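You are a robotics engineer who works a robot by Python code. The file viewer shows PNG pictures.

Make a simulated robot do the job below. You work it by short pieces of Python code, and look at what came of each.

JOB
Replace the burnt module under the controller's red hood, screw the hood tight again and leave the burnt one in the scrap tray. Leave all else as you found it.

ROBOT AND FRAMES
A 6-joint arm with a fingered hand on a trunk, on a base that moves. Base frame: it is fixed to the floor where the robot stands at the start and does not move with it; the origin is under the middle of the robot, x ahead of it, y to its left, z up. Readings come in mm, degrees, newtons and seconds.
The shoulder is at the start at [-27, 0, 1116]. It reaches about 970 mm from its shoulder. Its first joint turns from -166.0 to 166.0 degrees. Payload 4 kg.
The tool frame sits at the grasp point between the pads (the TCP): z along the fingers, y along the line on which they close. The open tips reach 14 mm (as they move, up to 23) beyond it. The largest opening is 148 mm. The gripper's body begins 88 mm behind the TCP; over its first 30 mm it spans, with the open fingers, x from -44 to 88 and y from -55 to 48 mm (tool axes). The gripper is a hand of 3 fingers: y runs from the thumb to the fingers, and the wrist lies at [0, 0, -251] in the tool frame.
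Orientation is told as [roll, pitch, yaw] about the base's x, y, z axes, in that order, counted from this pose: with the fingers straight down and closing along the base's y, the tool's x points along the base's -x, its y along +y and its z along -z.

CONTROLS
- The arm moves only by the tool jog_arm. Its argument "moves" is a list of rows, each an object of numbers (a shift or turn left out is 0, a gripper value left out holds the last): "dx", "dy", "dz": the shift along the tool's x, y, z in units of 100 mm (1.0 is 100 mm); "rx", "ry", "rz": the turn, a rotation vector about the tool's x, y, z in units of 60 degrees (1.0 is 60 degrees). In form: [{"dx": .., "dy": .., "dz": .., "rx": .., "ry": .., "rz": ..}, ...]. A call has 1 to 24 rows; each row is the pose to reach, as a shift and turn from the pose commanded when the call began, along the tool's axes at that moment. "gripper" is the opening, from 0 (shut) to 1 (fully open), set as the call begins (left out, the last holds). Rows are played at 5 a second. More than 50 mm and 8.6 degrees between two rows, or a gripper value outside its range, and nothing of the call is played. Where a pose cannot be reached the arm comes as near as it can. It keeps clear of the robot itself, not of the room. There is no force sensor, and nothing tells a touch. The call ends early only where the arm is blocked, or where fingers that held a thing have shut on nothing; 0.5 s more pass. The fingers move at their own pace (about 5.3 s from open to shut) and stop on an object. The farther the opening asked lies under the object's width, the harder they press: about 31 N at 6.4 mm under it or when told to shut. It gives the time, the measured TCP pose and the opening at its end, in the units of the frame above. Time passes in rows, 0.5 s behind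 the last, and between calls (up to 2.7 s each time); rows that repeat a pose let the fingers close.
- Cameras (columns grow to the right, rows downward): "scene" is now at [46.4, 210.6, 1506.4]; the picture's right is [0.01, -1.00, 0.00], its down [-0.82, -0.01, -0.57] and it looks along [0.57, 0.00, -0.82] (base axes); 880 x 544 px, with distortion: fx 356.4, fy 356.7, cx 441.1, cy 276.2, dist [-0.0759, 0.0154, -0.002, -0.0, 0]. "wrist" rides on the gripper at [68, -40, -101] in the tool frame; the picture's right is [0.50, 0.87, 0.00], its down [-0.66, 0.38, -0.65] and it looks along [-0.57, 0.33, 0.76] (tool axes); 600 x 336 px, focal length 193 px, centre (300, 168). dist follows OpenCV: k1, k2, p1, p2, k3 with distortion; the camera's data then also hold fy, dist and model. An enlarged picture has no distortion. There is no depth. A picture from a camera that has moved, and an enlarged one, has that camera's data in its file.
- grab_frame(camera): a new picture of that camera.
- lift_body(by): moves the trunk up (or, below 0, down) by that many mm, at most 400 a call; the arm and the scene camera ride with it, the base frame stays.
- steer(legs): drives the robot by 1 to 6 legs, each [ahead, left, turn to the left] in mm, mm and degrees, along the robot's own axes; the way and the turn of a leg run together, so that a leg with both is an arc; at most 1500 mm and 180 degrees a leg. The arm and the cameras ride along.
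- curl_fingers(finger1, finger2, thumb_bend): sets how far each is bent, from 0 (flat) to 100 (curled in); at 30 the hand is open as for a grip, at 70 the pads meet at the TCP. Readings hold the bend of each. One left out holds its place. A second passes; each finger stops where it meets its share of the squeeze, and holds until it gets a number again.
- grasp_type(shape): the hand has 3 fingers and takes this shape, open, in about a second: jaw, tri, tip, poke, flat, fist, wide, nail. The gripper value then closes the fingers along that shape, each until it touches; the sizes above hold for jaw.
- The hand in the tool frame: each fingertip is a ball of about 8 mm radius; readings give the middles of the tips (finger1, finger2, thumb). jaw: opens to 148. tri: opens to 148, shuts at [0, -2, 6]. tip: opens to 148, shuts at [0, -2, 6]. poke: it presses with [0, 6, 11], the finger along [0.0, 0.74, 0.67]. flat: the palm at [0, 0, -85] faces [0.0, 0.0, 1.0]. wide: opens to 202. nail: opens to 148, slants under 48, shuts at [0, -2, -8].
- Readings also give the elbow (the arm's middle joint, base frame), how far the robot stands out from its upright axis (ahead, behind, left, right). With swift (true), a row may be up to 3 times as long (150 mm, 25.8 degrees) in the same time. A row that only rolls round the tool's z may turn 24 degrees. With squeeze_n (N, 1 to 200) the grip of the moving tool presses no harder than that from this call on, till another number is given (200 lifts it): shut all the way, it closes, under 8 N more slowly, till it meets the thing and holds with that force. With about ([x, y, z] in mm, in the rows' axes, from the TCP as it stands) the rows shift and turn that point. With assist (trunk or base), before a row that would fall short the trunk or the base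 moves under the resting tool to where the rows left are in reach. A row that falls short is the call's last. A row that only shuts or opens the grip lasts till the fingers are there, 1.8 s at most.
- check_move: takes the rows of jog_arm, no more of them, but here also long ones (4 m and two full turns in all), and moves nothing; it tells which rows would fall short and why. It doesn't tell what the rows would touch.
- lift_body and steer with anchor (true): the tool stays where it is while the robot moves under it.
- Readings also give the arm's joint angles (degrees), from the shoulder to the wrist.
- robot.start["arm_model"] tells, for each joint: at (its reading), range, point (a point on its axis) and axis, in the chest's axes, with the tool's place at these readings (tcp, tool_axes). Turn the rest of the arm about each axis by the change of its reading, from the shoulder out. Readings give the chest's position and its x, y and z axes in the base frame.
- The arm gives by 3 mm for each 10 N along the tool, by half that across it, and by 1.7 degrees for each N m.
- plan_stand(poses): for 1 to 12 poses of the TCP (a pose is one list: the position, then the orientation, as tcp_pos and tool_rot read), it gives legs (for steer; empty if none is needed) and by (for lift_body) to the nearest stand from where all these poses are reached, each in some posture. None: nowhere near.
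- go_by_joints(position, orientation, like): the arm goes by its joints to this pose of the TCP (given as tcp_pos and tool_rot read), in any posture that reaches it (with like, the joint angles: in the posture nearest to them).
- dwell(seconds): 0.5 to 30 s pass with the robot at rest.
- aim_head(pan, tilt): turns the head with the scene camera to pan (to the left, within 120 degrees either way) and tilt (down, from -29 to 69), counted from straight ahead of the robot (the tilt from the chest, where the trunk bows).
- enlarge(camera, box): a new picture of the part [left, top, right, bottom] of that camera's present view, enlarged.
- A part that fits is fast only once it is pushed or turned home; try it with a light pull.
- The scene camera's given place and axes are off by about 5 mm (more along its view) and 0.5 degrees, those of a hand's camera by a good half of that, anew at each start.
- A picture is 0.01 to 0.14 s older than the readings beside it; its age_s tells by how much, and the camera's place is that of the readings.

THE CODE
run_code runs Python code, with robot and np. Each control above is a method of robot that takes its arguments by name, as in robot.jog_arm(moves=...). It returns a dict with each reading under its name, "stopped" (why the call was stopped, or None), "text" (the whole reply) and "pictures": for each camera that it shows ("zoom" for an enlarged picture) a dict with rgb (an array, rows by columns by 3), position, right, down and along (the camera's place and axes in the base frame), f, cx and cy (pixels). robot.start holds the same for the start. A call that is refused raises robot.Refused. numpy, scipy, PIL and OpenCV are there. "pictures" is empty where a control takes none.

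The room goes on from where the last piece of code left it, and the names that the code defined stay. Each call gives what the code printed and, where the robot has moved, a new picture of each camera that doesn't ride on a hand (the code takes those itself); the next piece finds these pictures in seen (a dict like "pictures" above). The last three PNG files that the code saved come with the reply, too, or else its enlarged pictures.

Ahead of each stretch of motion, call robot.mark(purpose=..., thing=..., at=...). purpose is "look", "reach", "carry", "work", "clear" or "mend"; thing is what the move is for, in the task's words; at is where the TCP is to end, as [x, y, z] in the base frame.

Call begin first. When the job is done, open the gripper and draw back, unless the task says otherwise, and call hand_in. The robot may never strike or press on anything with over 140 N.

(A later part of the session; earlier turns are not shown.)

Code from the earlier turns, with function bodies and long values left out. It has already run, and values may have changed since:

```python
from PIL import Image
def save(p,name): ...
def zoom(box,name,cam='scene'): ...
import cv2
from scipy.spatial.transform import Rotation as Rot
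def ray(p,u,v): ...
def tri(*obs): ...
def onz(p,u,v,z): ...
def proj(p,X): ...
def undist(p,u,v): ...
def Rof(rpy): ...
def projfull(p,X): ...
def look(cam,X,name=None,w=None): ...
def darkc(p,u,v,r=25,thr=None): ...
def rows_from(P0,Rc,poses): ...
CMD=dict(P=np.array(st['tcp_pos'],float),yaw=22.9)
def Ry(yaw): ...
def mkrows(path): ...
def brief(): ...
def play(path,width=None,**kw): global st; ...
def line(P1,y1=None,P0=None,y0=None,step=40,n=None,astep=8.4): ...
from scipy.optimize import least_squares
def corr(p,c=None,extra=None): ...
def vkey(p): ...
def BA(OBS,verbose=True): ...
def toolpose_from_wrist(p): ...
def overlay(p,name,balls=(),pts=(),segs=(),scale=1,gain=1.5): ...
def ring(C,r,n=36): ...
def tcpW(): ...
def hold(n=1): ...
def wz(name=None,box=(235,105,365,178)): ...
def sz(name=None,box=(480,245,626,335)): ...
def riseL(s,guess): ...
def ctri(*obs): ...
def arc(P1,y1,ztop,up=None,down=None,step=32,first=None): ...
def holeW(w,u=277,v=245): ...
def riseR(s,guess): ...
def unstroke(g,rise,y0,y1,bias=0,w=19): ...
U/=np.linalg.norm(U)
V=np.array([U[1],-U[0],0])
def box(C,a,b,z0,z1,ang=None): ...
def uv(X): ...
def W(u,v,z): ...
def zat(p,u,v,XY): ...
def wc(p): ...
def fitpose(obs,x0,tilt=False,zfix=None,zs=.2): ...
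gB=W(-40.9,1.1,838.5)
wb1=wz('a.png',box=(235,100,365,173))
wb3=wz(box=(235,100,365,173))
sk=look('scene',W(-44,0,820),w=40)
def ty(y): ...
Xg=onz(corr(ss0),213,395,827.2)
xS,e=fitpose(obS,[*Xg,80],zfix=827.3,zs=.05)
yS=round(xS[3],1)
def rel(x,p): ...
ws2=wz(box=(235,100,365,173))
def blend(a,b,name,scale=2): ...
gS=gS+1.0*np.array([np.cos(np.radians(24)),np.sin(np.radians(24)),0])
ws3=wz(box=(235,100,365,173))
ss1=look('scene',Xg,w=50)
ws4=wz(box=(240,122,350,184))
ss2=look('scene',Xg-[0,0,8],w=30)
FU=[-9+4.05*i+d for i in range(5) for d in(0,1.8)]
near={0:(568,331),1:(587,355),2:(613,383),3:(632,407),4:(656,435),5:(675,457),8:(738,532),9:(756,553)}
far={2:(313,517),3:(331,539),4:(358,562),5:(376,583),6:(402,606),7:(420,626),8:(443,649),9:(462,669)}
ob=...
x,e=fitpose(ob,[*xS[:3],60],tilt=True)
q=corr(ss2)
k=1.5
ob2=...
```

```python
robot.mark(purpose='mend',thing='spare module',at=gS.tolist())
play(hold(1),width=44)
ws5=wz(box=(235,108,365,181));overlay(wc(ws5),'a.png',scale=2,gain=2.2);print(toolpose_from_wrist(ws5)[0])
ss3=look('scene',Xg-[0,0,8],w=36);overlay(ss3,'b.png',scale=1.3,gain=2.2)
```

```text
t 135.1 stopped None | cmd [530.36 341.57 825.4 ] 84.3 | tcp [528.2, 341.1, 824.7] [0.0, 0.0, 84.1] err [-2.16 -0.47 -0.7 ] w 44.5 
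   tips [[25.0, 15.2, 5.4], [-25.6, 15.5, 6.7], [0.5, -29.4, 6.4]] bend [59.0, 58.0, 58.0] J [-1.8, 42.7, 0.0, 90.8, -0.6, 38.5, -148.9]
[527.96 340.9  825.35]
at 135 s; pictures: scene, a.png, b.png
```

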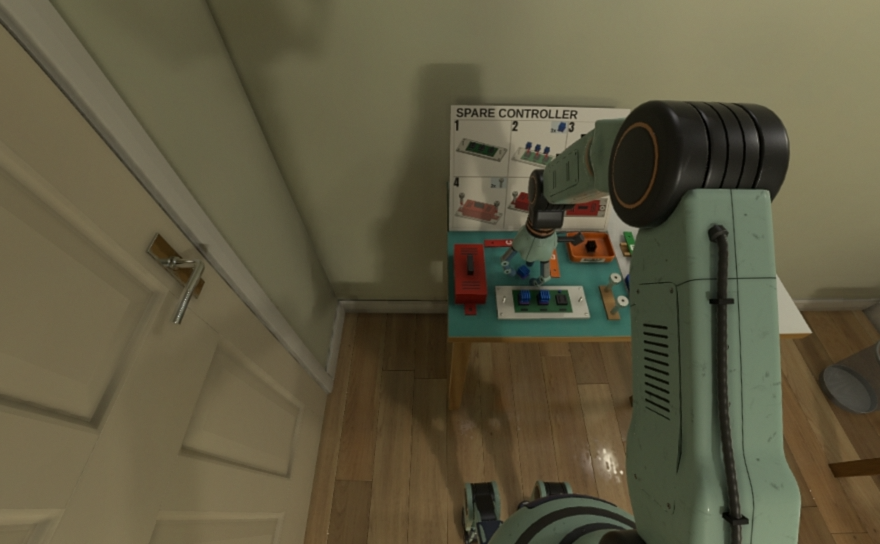

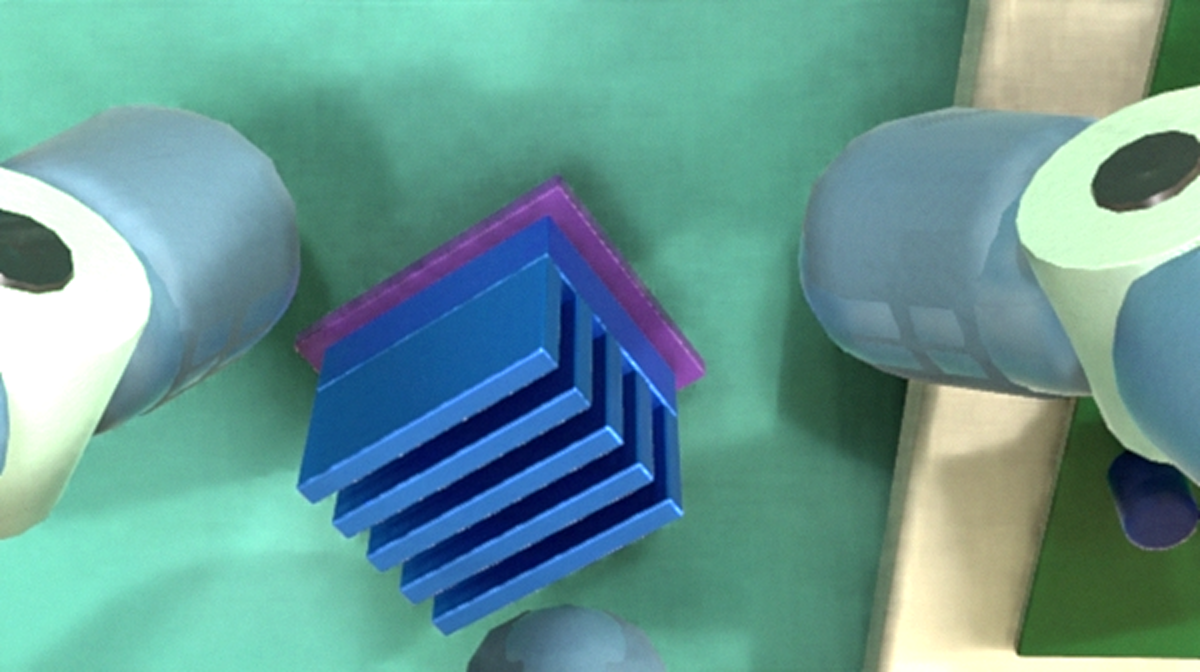

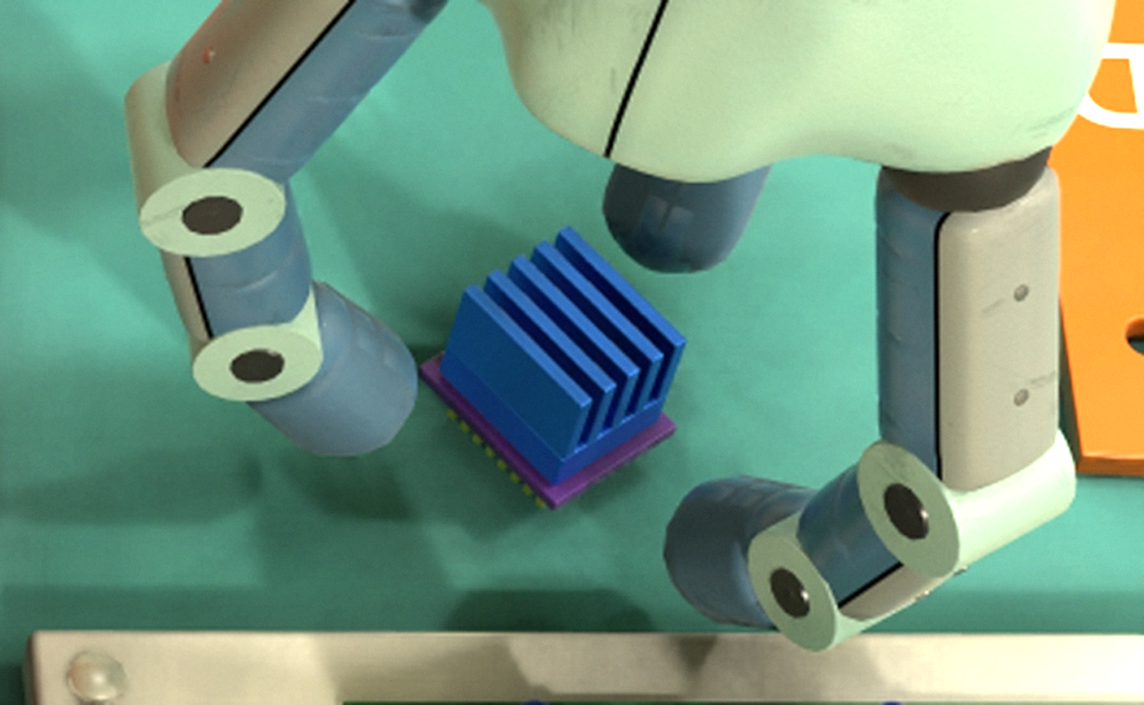

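```python
from scipy.ndimage import map_coordinates
def Rx_(x):
    a=np.radians(x[3]);B=np.array([[-np.sin(a),np.cos(a),0],[np.cos(a),np.sin(a),0],[0,0,1]]).T
    return Rot.from_rotvec([x[4],x[5],0],degrees=True).as_matrix()@B
def place(x,segs): R_=Rx_(x);return [(x[:3]+R_@np.array(a,float),x[:3]+R_@np.array(b,float)) for a,b in segs]
def edgefit(p,segs,x0,tilt=False,zfix=None,rng=(4,3,2,1.5),thr=.03,zs=.02):
    q=corr(p);g=cv2.GaussianBlur(np.log(p['rgb'].astype(np.float32)+10),(0,0),.8);x=np.r_[x0,0,0][:6].astype(float)
    for R_ in rng:
        Ms=[];Ns=[];Ds=[]
        for (a,b),(A,B) in zip(segs,place(x,segs)):
            pa,pb=proj(q,A),proj(q,B);L=np.linalg.norm(pb-pa);n=np.array([pa[1]-pb[1],pb[0]-pa[0]])/L
            for t in (np.linspace(.1,.9,max(int(L/6),2)) if L>14 else [.4,.6]):
                c=proj(q,A+(B-A)*t);s=np.arange(-R_-.5,R_+.51,.25);xy=c[None]+s[:,None]*n-.5
                pr=np.array([map_coordinates(g[...,ch],[xy[:,1],xy[:,0]],order=1,mode='nearest') for ch in range(3)])
                gr=np.linalg.norm(pr[:,4:]-pr[:,:-4],axis=0);i=gr.argmax()
                if gr[i]>thr and 0<i<len(gr)-1: Ms.append(np.array(a)+(np.array(b)-np.array(a))*t);Ns.append(n);Ds.append(n@c+s[i+2])
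        Ms,Ns,Ds=map(np.array,(Ms,Ns,Ds))
        def f(x):
            r=(proj(q,x[:3]+Ms@Rx_(x).T)*Ns).sum(1)-Ds
            return np.r_[r/np.sqrt(np.sqrt(1+(r/.5)**2)),x[4:]*(.05 if tilt else 100),0 if zfix is None else (x[2]-zfix)/zs]
        s_=least_squares(f,x);x=s_.x
    return x,(len(Ms),round(float(np.median(np.abs(s_.fun))),2))
FINS=[((u,-11,0),(u,11,0)) for u in FU]+[((FU[i],v,0),(FU[i+1],v,0)) for i in range(0,10,2) for v in(-11,11)]+[((u,-11,0),(u,-11,-11)) for u in FU]
q=corr(wc(ws5));k=2
near=[(543,347),(559,366),(577,386),(591,405),(609,425),(623,443),(640,462),(654,479),(671,498),(684,514)]
far=[(297,487),(313,504),(331,521),(347,538),(365,555),(381,572),(399,588),(414,604),(432,620),(447,635)]
ob=[(q,a/k,b/k,(FU[i],-11,0)) for i,(a,b) in enumerate(near)]+[(q,a/k,b/k,(FU[i],11,0)) for i,(a,b) in enumerate(far)]+[(q,548/k,215/k,(-9,-11,-18)),(q,547/k,255/k,(-9,-11,-12)),(q,326/k,349/k,(-9,11,-18)),(q,317/k,389/k,(-9,11,-12))]
x5,e=fitpose(ob,[*xS[:3],60],tilt=True);print(x5,e,rel(x5,ws5))
x5,e=fitpose(ob,[*xS[:3],60]);print(x5,e,rel(x5,ws5))
for a,b,z in((558,174,-19.6),(706,370,-18),(294,348,-18)): print(Rx_(x5).T@(onz(q,a/2,b/2,x5[2]+z)-x5[:3]))
MOD=FINS+[((-9,-11,-18),(9,-11,-18)),((-9,-11,-18),(-9,-3,-18)),((-10.5,-13,-19.6),(10.5,-13,-19.6)),((-10.5,-13,-19.6),(-10.5,-4,-19.6))]
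x,e=edgefit(wc(ws5),MOD,x5,tilt=True);print(x,e,rel(x,ws5))
def guess(p,r): P,y=p['cmd'];return np.r_[P+r[0]*ty(y)+r[1]*ty(y-90)+[0,0,r[2]],y+r[3]]
for nm,p,c in (('wb1',wb1,[(249,438),(408,508),(521,357),(359,177)]),('wb3',wb3,[(244,446),(404,510),(516,357),(356,183)]),('ws2',ws2,[(233,437),(391,508),(507,356),(347,178)])):
    q=corr(wc(p));x,e=fitpose([(q,a/1.5,b/1.5,m) for (a,b),m in zip(c,[(-9,11,0),(9,11,0),(9,-11,0),(-9,-11,-18)])],guess(p,[-3,0,1,0]))
    x,e=edgefit(wc(p),MOD,x,tilt=True);print(nm,x,e,rel(x,p));p['x']=x
overlay(wc(wb3),'a.png',segs=place(wb3['x'],MOD),scale=2,gain=3)
```

```text
[532.71 346.64 825.57  58.43   0.32  -0.08] 0.42 [ -1.84   5.28   0.17 -25.87]
[532.75 346.54 825.71  58.58   0.    -0.  ] 0.45 [ -1.89   5.18   0.31 -25.72]
[-10.6  -12.92 -19.6 ]
[ 10.09 -13.24 -18.  ]
[-10.33  13.21 -18.  ]
[532.87 346.24 826.12  58.09   0.25  -0.34] (316, 0.49) [ -2.03   4.9    0.72 -26.21]
wb1 [492.92 244.78 839.08  23.19  -0.31  -0.47] (341, 0.42) [-2.81  0.85  0.58  0.19]
wb3 [493.13 244.43 857.13  24.08   0.92  -0.02] (317, 0.41) [-3.21  0.91  1.63  1.08]
ws2 [533.51 342.56 825.71  83.71   0.66  -0.47] (318, 0.57) [-3.9   1.8   0.31 -0.59]
at 135 s; pictures: a.png
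```

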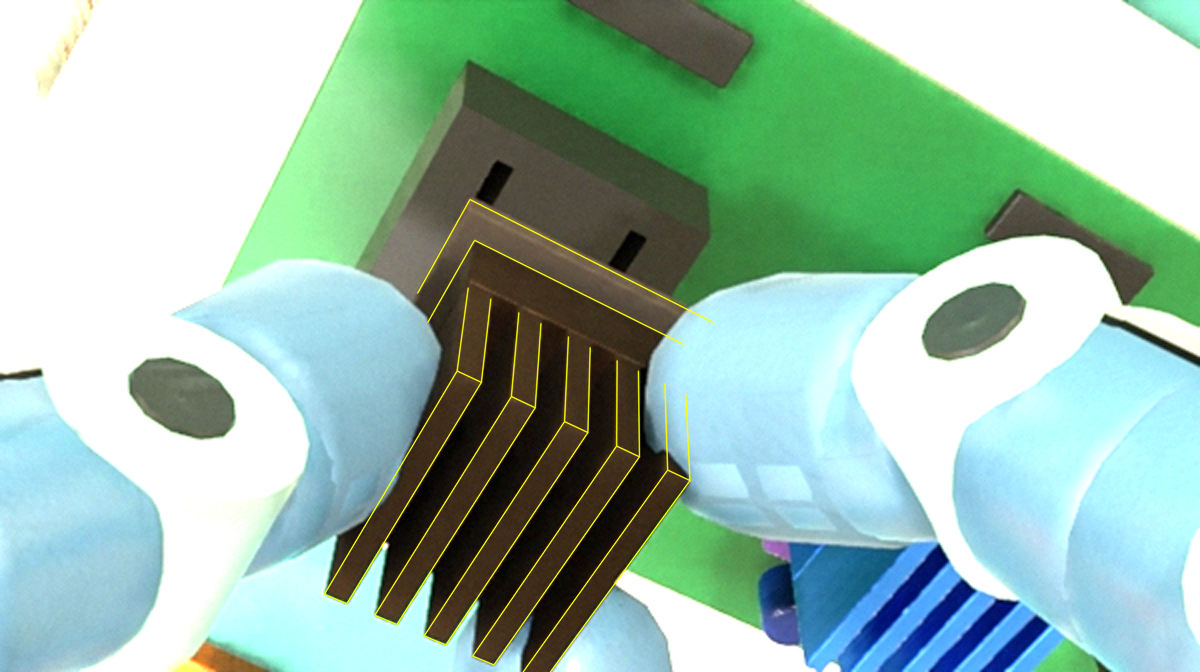

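```python
yS=58.2
gS=np.array([532.8,346.4,824.0])+2.75*ty(yS)-0.65*ty(yS-90)
robot.mark(purpose='mend',thing='spare module',at=gS.tolist())
play(line(gS,yS),width=38)
def mfit(p,r,name=None,**k):
    best=None
    for du in(-1,0,1):
        for dv in(-1,0,1):
            try: x,e=edgefit(wc(p),MOD,guess(p,np.array(r)+[du,dv,0,0]),tilt=True,**k)
            except Exception as ex: continue
            if best is None or e[0]/(e[1]+.5)>best[1][0]/(best[1][1]+.5): best=(x,e)
    x,e=best;p['x']=x;print('fit',x,e,'rel',rel(x,p))
    if name: overlay(wc(p),name,segs=place(x,MOD),scale=2,gain=2.2)
    return x
ws6=wz(box=(235,105,365,178));x=mfit(ws6,[-2.8,.7,2,0],'a.png');print(toolpose_from_wrist(ws6)[0])
```

```text
t 136.4 stopped None | cmd [530.12 347.3  824.  ] 58.2 | tcp [528.6, 347.1, 822.6] [0.0, 0.1, 58.1] err [-1.52 -0.2  -1.4 ] w 38.3 
   tips [[22.5, 13.3, 6.1], [-23.9, 13.8, 5.9], [0.7, -26.1, 5.4]] bend [60.0, 60.0, 59.0] J [-2.3, 43.2, 0.0, 90.0, -0.7, 38.7, -122.2]
fit [533.9  345.3  827.24  55.48  -1.12  -1.08] (137, 0.43) rel [-4.26  0.29  3.24 -2.72]
[528.36 347.52 824.11]
at 136 s; pictures: scene, a.png
```

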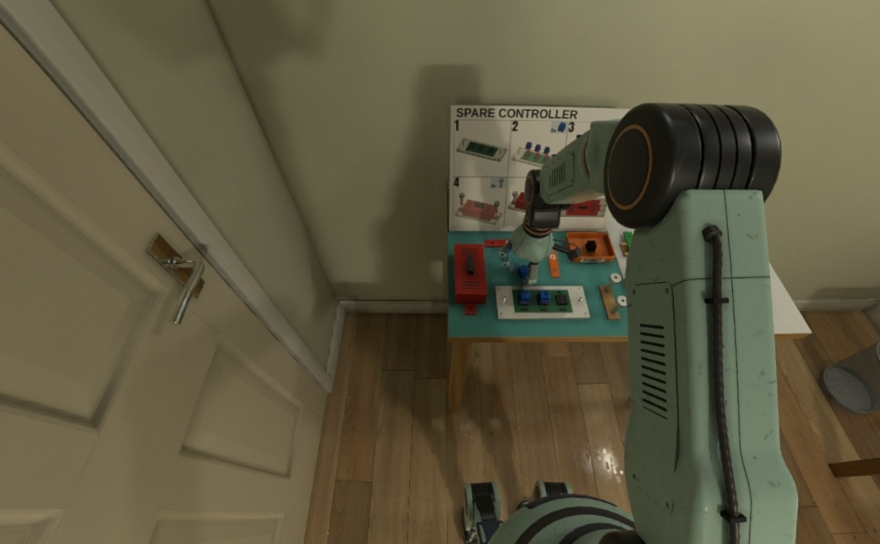

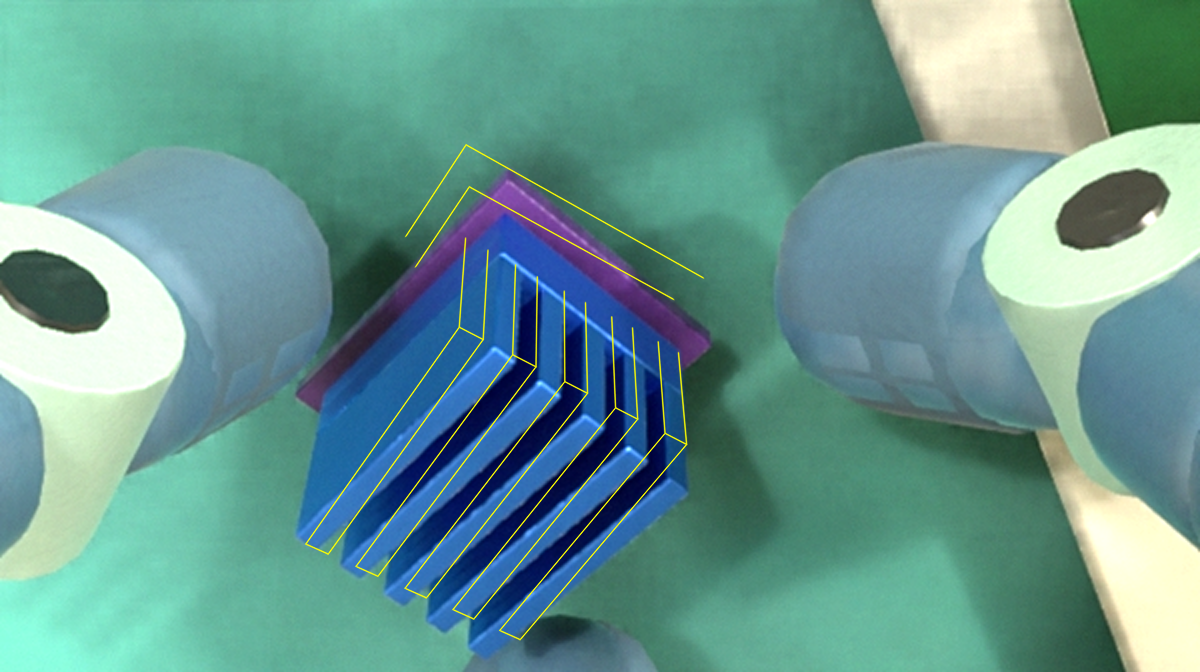

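```python
def cfit(p,c,k,name=None,**kw):
    q=corr(wc(p));x,e=fitpose([(q,a/k,b/k,m) for (a,b),m in zip(c,[(-9,11,0),(9,11,0),(9,-11,0),(-9,-11,0),(-9,-11,-18)])],guess(p,[-3,0,1,0]),tilt=True);print('clicks',x,e)
    x,e=edgefit(wc(p),MOD,x,**kw);print('fit',x,e,'rel',rel(x,p));p['x']=x
    if name: overlay(wc(p),name,segs=place(x,MOD),scale=2,gain=2.2)
    return x
x6=cfit(ws6,[(296,537),(488,659),(688,492),(497,347),(504,214)],2,'a.png')
ss3=look('scene',Xg-[0,0,8],w=36);overlay(ss3,'b.png',scale=1.3,gain=2.2)
```

```text
clicks [534.18 347.85 826.23  45.53   0.5   -0.82] 0.3
fit [534.18 347.22 826.92  45.5    0.    -0.  ] (297, 0.49) rel [ -3.49   2.07   2.92 -12.7 ]
at 136 s; pictures: a.png, b.png
```

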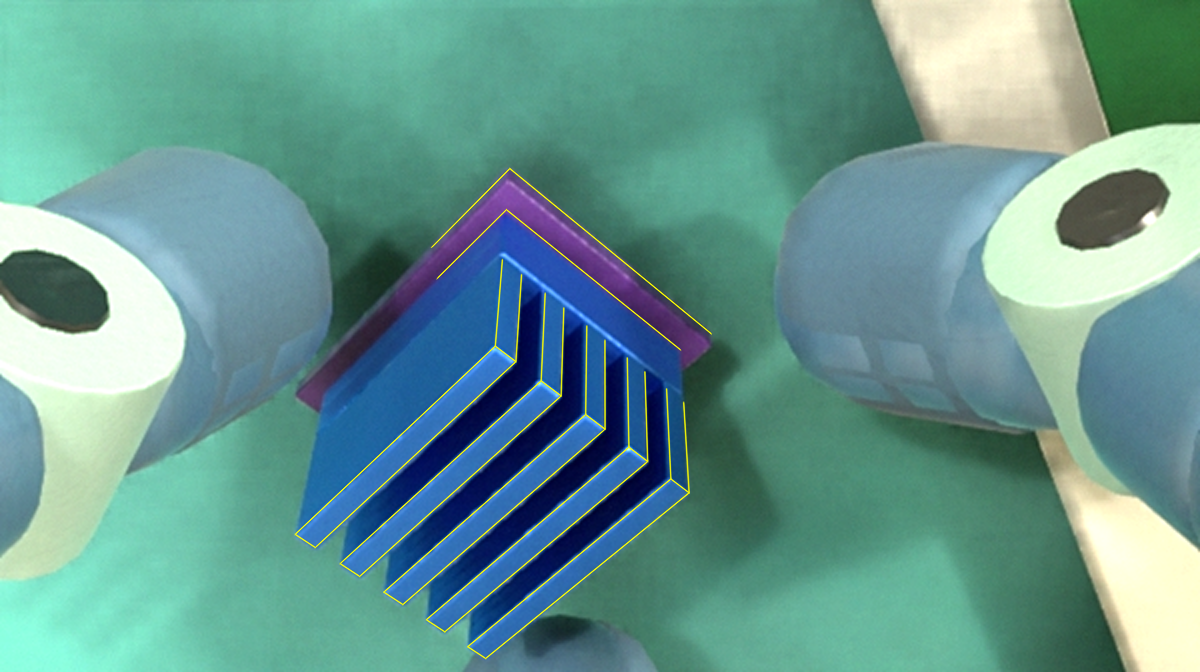

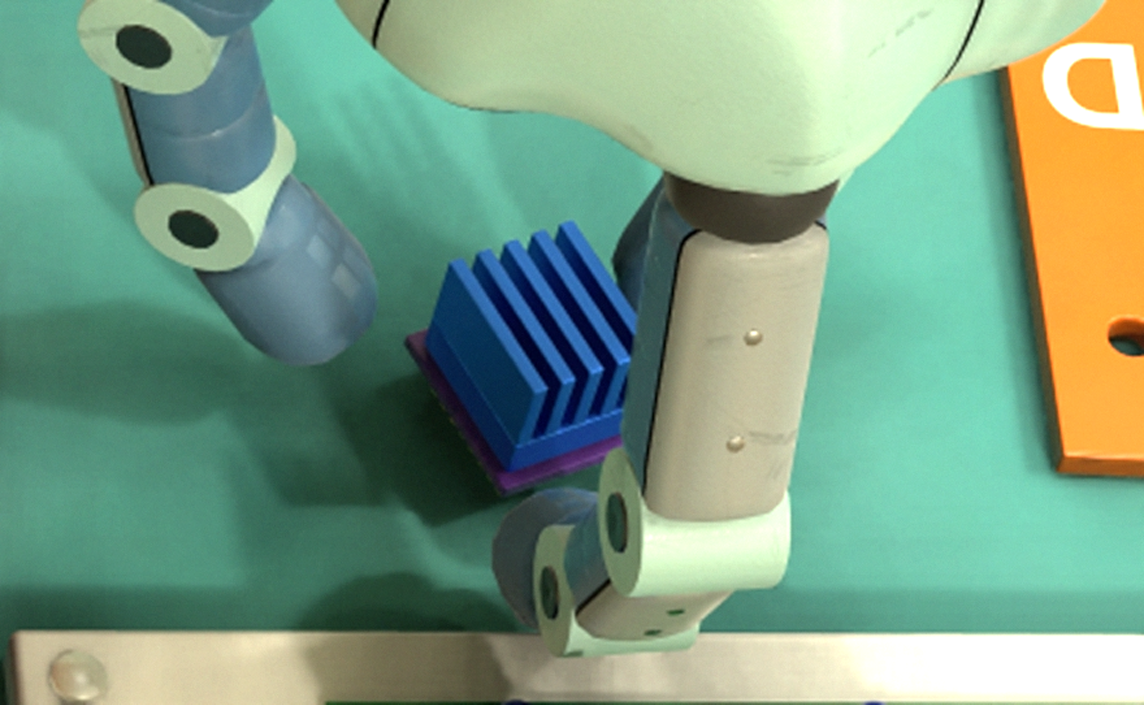

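```python
yS=45.5
gS=np.array([534.2,347.6,824.6])+2.75*ty(yS)-0.65*ty(yS-90)
play(line(gS,yS))
ws6=wz(box=(235,105,365,178));x=mfit(ws6,[-2.8,.7,2,0],'a.png');print(toolpose_from_wrist(ws6)[0])
```

```text
t 137.2 stopped None | cmd [531.78 349.06 824.6 ] 45.5 | tcp [531.1, 349.3, 823.6] [0.0, 0.1, 45.5] err [-0.68  0.24 -1.  ] w 37.9 
   tips [[22.5, 13.3, 6.1], [-23.3, 13.0, 6.5], [0.7, -26.1, 5.4]] bend [60.0, 60.0, 59.0] J [-2.4, 43.5, 0.0, 89.3, -0.6, 39.2, -109.8]
fit [533.66 346.98 827.35  45.03   0.08  -0.43] (264, 0.32) rel [-2.8  -0.17  2.75 -0.47]
[529.71 349.28 824.5 ]
at 137 s; pictures: scene, a.png
```

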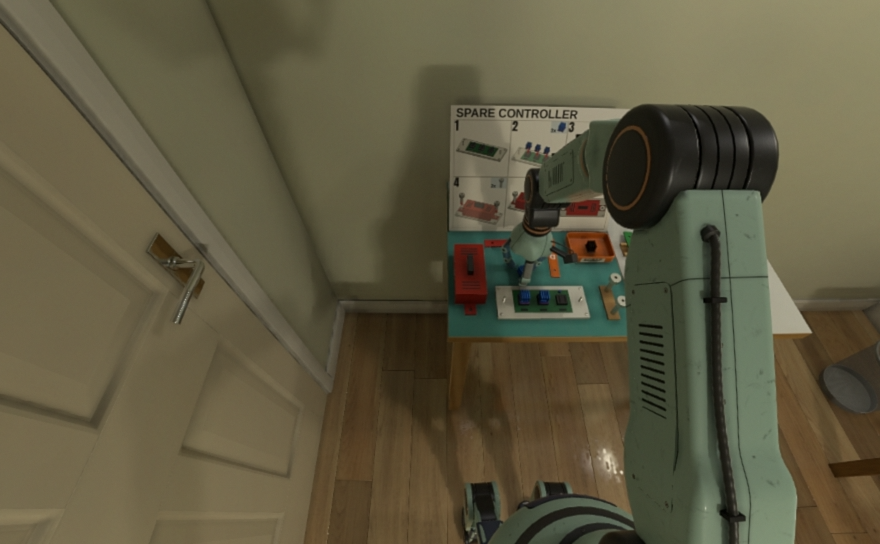

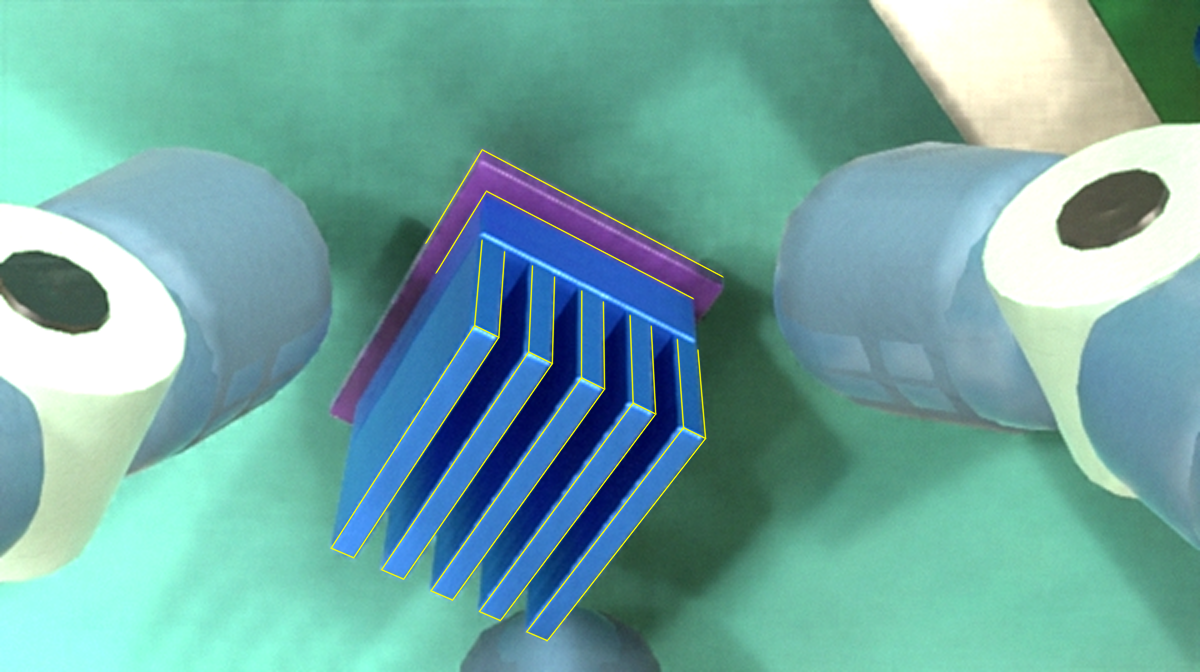

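```python
play(hold(1),width=0,squeeze_n=7)
ws7=wz(box=(235,105,365,178));x=mfit(ws7,[-2.8,.2,3,0],'a.png');print(toolpose_from_wrist(ws7)[0])
```

```text
t 138.4 stopped None | cmd [531.78 349.06 824.6 ] 45.5 | tcp [531.0, 349.2, 823.6] [0.0, 0.1, 45.7] err [-0.78  0.14 -1.  ] w 21.5 
   tips [[16.0, 9.6, 5.9], [-15.6, 8.7, 5.7], [0.0, -19.4, 7.0]] bend [65.0, 65.0, 64.0] J [-2.4, 43.5, 0.0, 89.3, -0.6, 39.2, -110.0]
fit [534.45 346.73 827.84  45.31   1.3    0.76] (297, 0.4) rel [-3.54  0.2   3.24 -0.19]
[529.71 349.23 824.4 ]
at 138 s; pictures: scene, a.png
```

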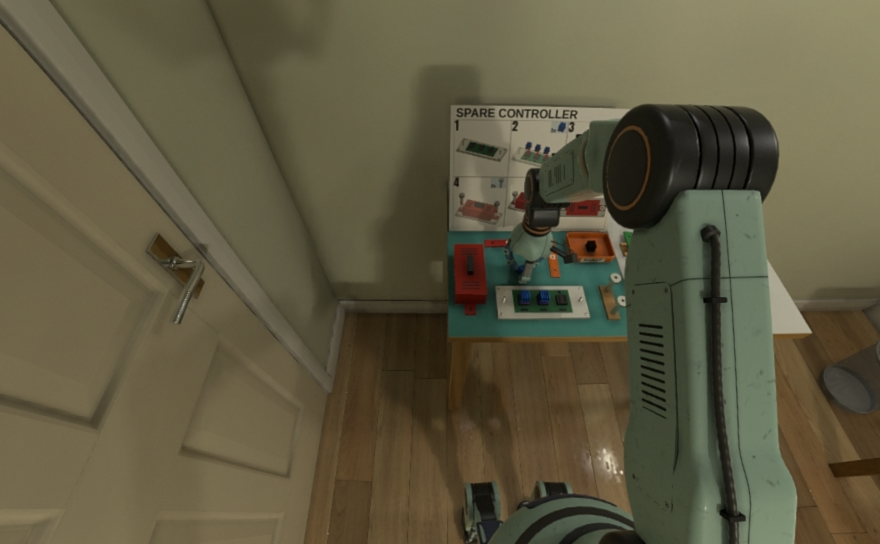

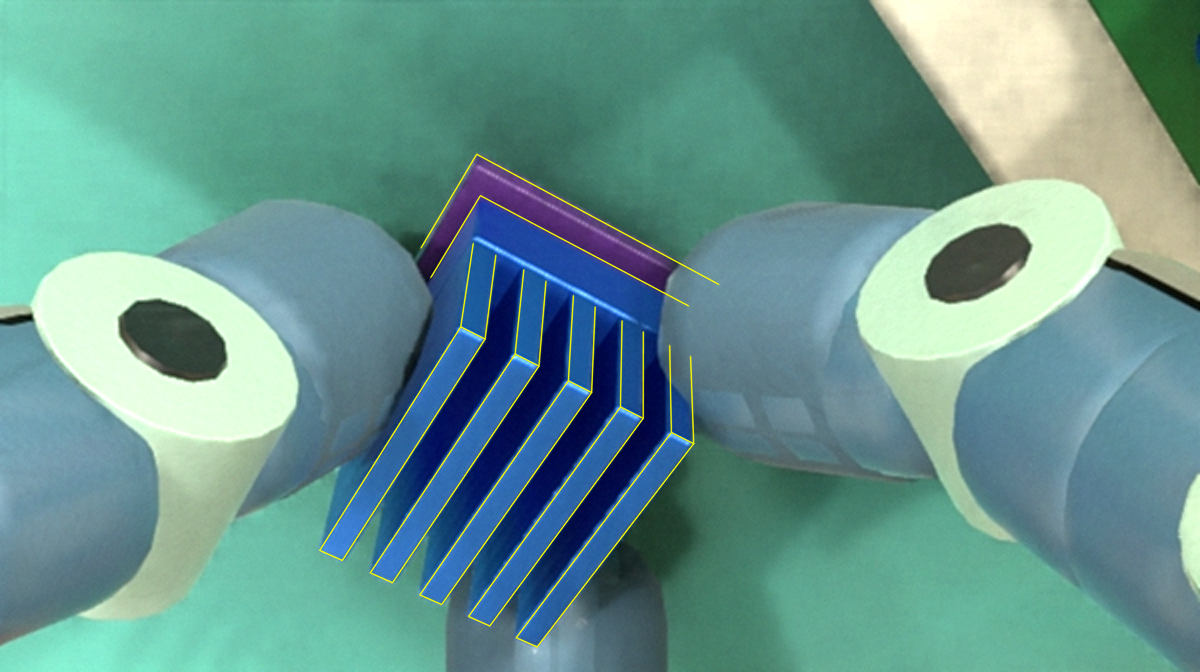

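```python
robot.mark(purpose='carry',thing='spare module to the empty socket',at=[gB[0],gB[1],837])
path=arc([gB[0],gB[1],850.5],23.2,882,up=852,down=866,first=[8]);print(len(path))
play(path)
wi0=wz(box=(235,100,365,173));x=mfit(wi0,[-3.5,.2,3.2,0]);print(toolpose_from_wrist(wi0)[0])
q=corr(sk)
print([uv(onz(q,a,b,819.7)) for a,b in [(366,217),(516,218),(545,348),(392,348),(398,232),(410,232),(429,332),(417,332),(480,232),(491,232),(512,333),(500,333)]])
SOCK=[((-12,-12,-8.5),(12,-12,-8.5)),((-12,-12,0),(12,-12,0)),((-12,-12,-8.5),(-12,2,-8.5)),((-12,-12,0),(-12,0,0)),((12,-12,0),(12,-8,0)),((12,-12,0),(12,-12,-8.5)),((-12,-12,0),(-12,-12,-8.5))]+[((s*6.35+d,-9.2,0),(s*6.35+d,-6.5,0)) for s in(-1,1) for d in(-.9,.9)]
xk,e=edgefit(wc(wb3),SOCK,np.r_[wb1['x'][:2],819.5,23.1],rng=(6,4,3,2,1.5));print('socket in wb3',xk,e,uv(xk[:3]),'burnt',uv(wb3['x'][:3]),uv(wb1['x'][:3]))
xk0,e=edgefit(wc(wi0),SOCK,xk,rng=(6,4,3,2,1.5));print('socket now',xk0,e,uv(xk0[:3]),'pins',uv(x[:3]+Rx_(x)@[0,0,-26]))
overlay(wc(wi0),'a.png',segs=place(x,MOD)+place(xk0,SOCK),scale=2,gain=2.6)
overlay(wc(wb3),'b.png',segs=place(xk,SOCK),scale=2,gain=2.6)
si0=look('scene',W(-44,0,830),w=40);overlay(si0,'c.png',gain=2.2)
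```

```text
8
t 140.4 stopped None | cmd [491.04 247.03 850.5 ] 23.2 | tcp [490.6, 248.5, 849.2] [-0.2, 0.2, 23.2] err [-0.44  1.47 -1.3 ] w 21.5 
   tips [[16.0, 9.6, 5.9], [-15.6, 8.7, 5.7], [0.0, -19.4, 7.0]] bend [65.0, 65.0, 64.0] J [6.4, 32.9, 0.0, 107.1, 1.3, 32.1, -97.8]
fit [492.41 243.86 854.24  22.76   0.81   0.22] (292, 0.36) rel [-3.45  0.01  3.74 -0.44]
[489.6  247.35 849.85]
[array([-31.87,  11.79, 819.7 ]), array([-55.48,  11.72, 819.7 ]), array([-55.33, -11.87, 819.7 ]), array([-31.62, -11.97, 819.7 ]), array([-36.41,   9.05, 819.7 ]), array([-38.3 ,   9.06, 819.7 ]), array([-37.89,  -9.09, 819.7 ]), array([-36.02,  -9.09, 819.7 ]), array([-49.31,   9.11, 819.7 ]), array([-51.04,   9.12, 819.7 ]), array([-50.74,  -9.21, 819.7 ]), array([-48.88,  -9.21, 819.7 ])]
socket in wb3 [493.21 244.87 820.57  23.53  -0.     0.  ] (83, 0.25) [-43.74   2.24 820.57] burnt [-44.11   2.   857.13] [-43.71   1.94 839.08]
socket now [491.46 242.4  824.96  23.25  -0.     0.  ] (83, 0.22) [-45.32  -0.33 824.96] pins [-43.98   1.17 828.24]
at 140 s; pictures: scene, a.png, b.png, c.png
```

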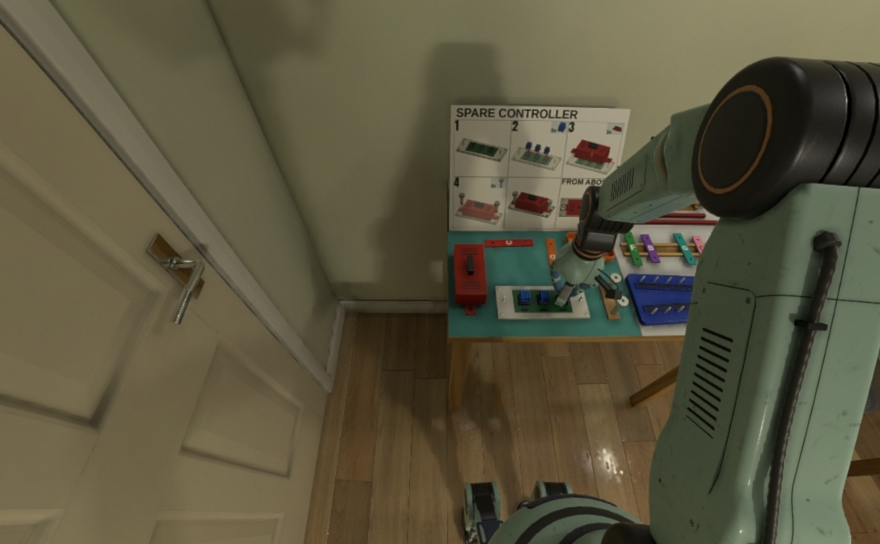

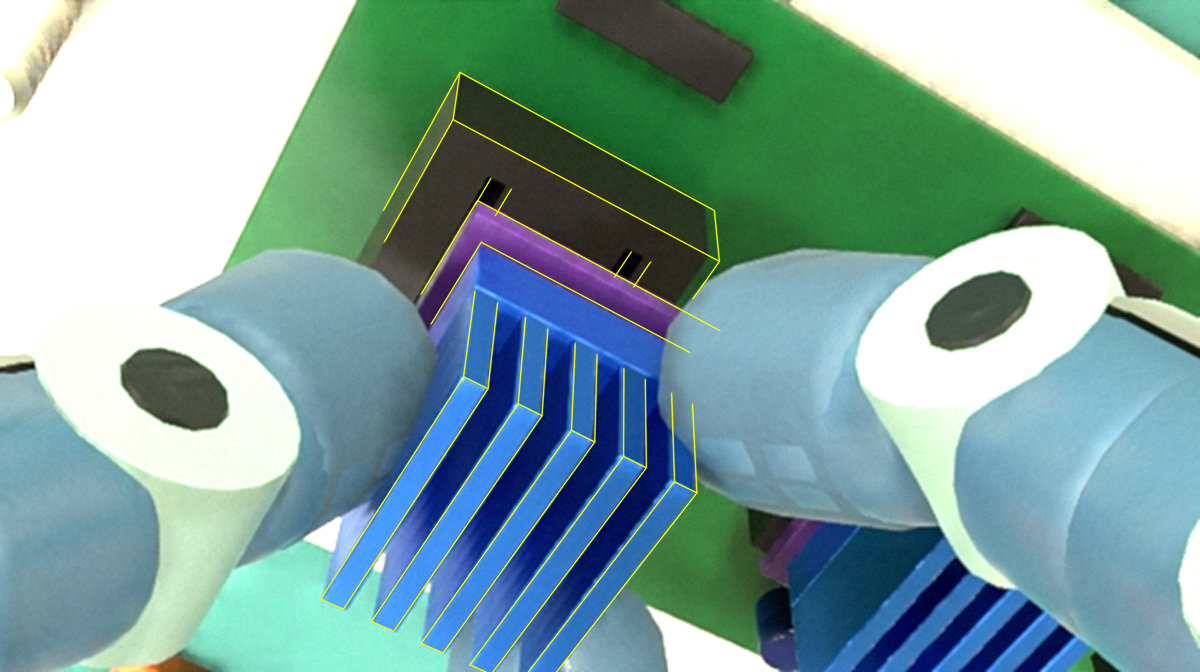

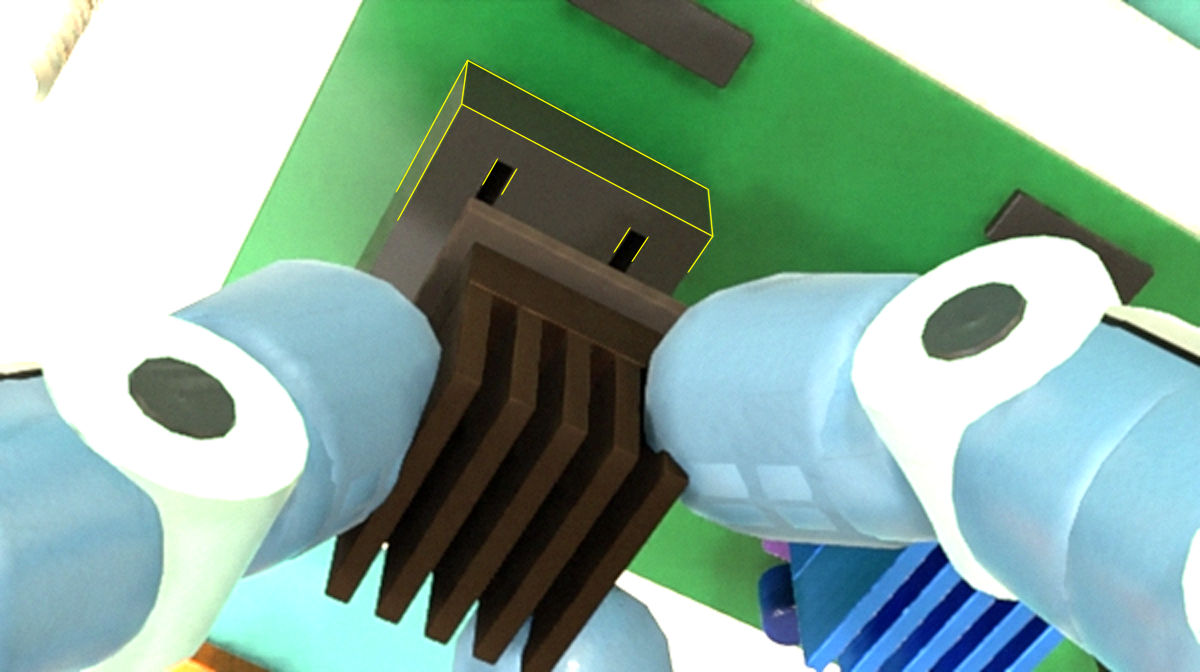

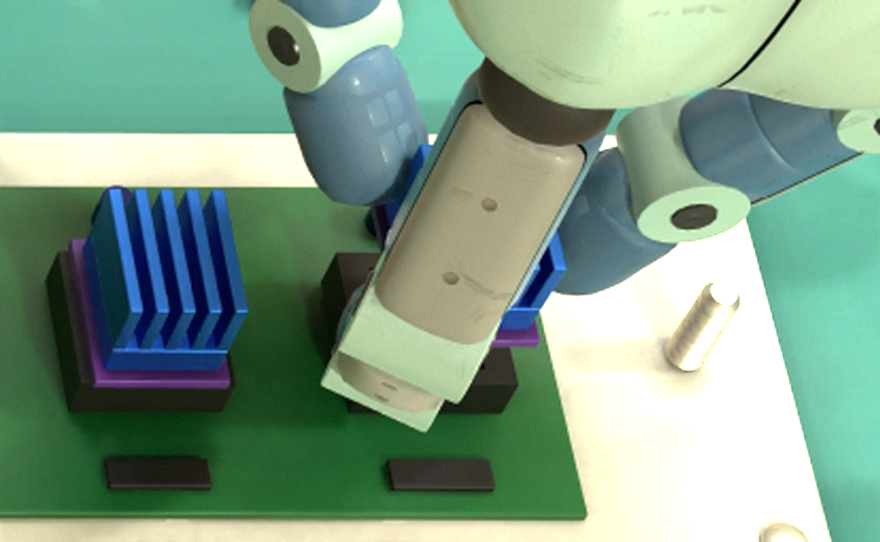

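```python
xk0,e=edgefit(wc(wi0),SOCK,np.r_[493.2,244.2,820.6,23.2],zfix=820.6,rng=(4,3,2,1.5));print('socket now',xk0,e,uv(xk0[:3]))
for zf in (853.2,853.8,854.4):
    x_,e=edgefit(wc(wi0),MOD,wi0['x'],tilt=True,zfix=zf,rng=(2,1.5));print(zf,x_,e,'pins',uv(x_[:3]+Rx_(x_)@[0,0,-26]))
def crop(p,u,v,name,r=(60,45),k=9,gain=2.5):
    u0,v0=int(u-r[0]),int(v-r[1]);im=p['rgb'][v0:v0+2*r[1],u0:u0+2*r[0]].astype(np.float32)
    im=cv2.resize(np.clip(255*(im*gain/255)**.7,0,255).astype('uint8'),None,fx=k,fy=k,interpolation=cv2.INTER_CUBIC);Image.fromarray(im).save(name);print(name,'origin',u0,v0,'k',k)
crop(si0,520,335,'a.png',r=(70,90),k=6,gain=1.8)
crop(wi0,250,115,'b.png',r=(70,90),k=6,gain=1.8)
```

```text
socket now [492.96 243.75 820.6   23.32  -0.     0.  ] (88, 0.41) [-44.67   1.57 820.6 ]
853.2 [492.8  244.39 853.2   23.07   0.65   0.38] (302, 0.51) pins [-43.68   1.64 827.21]
853.8 [492.6  244.09 853.8   22.78   0.75   0.21] (292, 0.4) pins [-43.86   1.42 827.81]
854.4 [492.34 243.78 854.4   22.74   0.79   0.24] (279, 0.35) pins [-44.03   1.05 828.4 ]
a.png origin 450 245 k 6
b.png origin 180 25 k 6
at 140 s; pictures: a.png, b.png
```

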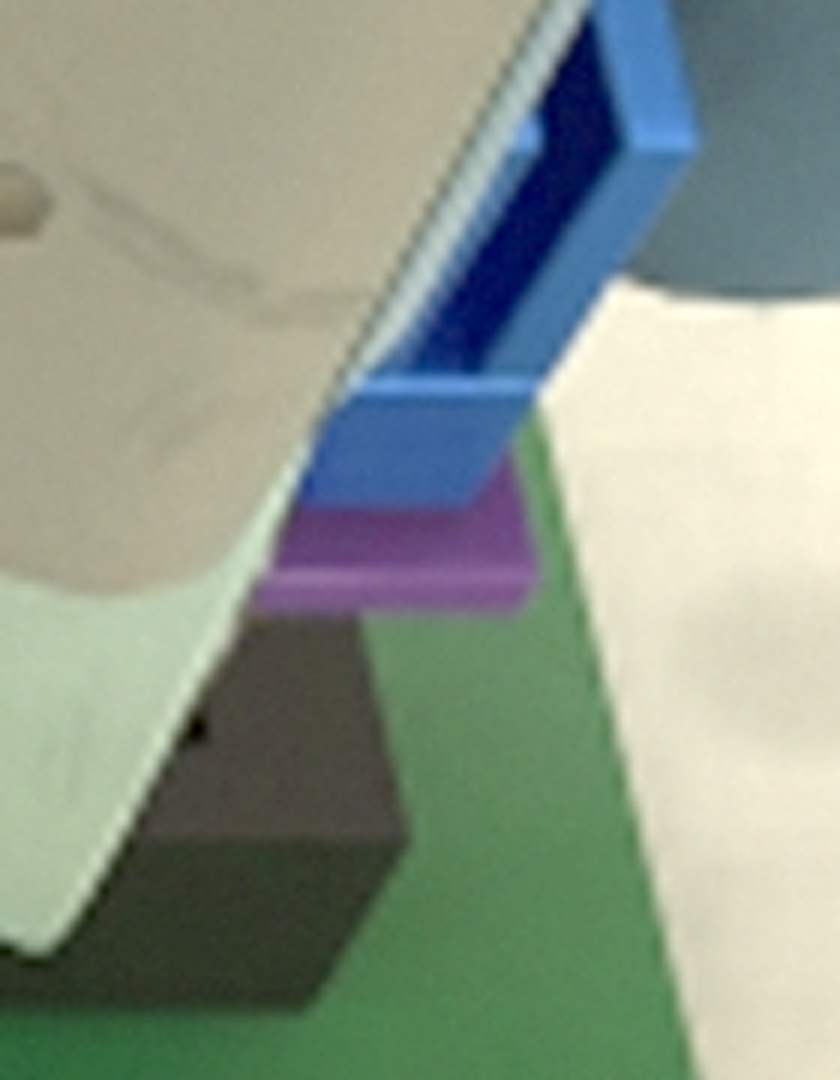

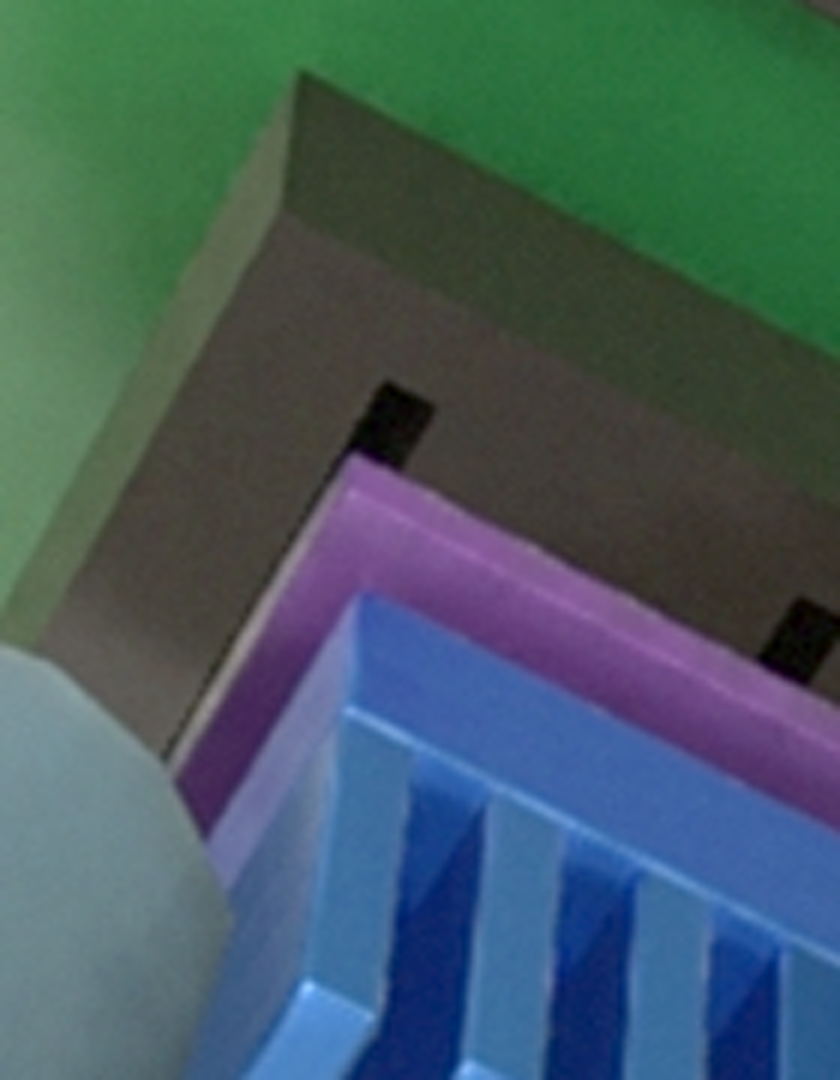

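```python
pp=dict(sockTop=((410,840),(281,208)),sockBot=((307,1010),(300,68)),slot=((207,744),(387,380)),pcbBot=((520,611),(353,451)),sinkBot=((469,506),(362,590)),finBase=((542,386),(345,707)),top=((700,152),(305,981)))
for n,(a,b) in pp.items():
    X,e=ctri((si0,450+a[0]/6,245+a[1]/6),(wc(wi0),180+b[0]/6,25+b[1]/6));print(n,uv(X),e)
```

```text
sockTop [-56.35  -9.87 817.68] [0.75, 0.75]
sockBot [-56.37  -9.75 808.59] [0.75, 0.75]
slot [-51.6   -7.07 817.89] [0.81, 0.81]
pcbBot [-54.31 -11.88 832.72] [0.72, 0.72]
sinkBot [-52.79  -9.86 834.82] [0.85, 0.85]
finBase [-52.92  -9.88 840.67] [0.79, 0.79]
top [-53.19 -10.17 852.81] [0.94, 0.94]
at 140 s; pictures: none, as the robot has not moved
```

```python
P=CMD['P']-0.72*U+0.8*V
play([(P-[0,0,4],23.6),(P-[0,0,7.3],23.6)])
wi1=wz(box=(235,100,365,173));x=mfit(wi1,[-3.5,.2,3.2,0]);print(toolpose_from_wrist(wi1)[0])
si1=look('scene',W(-44,0,830),w=40)
crop(si1,520,335,'a.png',r=(70,90),k=6,gain=1.8)
crop(wi1,250,115,'b.png',r=(70,90),k=6,gain=1.8)
```

```text
t 141.1 stopped None | cmd [492.06 246.68 843.2 ] 23.6 | tcp [490.4, 246.9, 842.2] [-0.2, 0.1, 23.7] err [-1.66  0.22 -1.  ] w 21.8 
   tips [[16.0, 9.6, 5.9], [-15.6, 8.7, 5.7], [0.0, -19.4, 7.0]] bend [65.0, 65.0, 64.0] J [6.4, 33.9, 0.0, 106.8, 1.3, 31.4, -98.3]
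fit [493.45 243.6  846.95  23.27   0.61   0.09] (293, 0.38) rel [-3.38  0.03  3.75 -0.33]
[490.37 246.48 841.82]
a.png origin 450 245 k 6
b.png origin 180 25 k 6
at 141 s; pictures: scene, a.png, b.png
```

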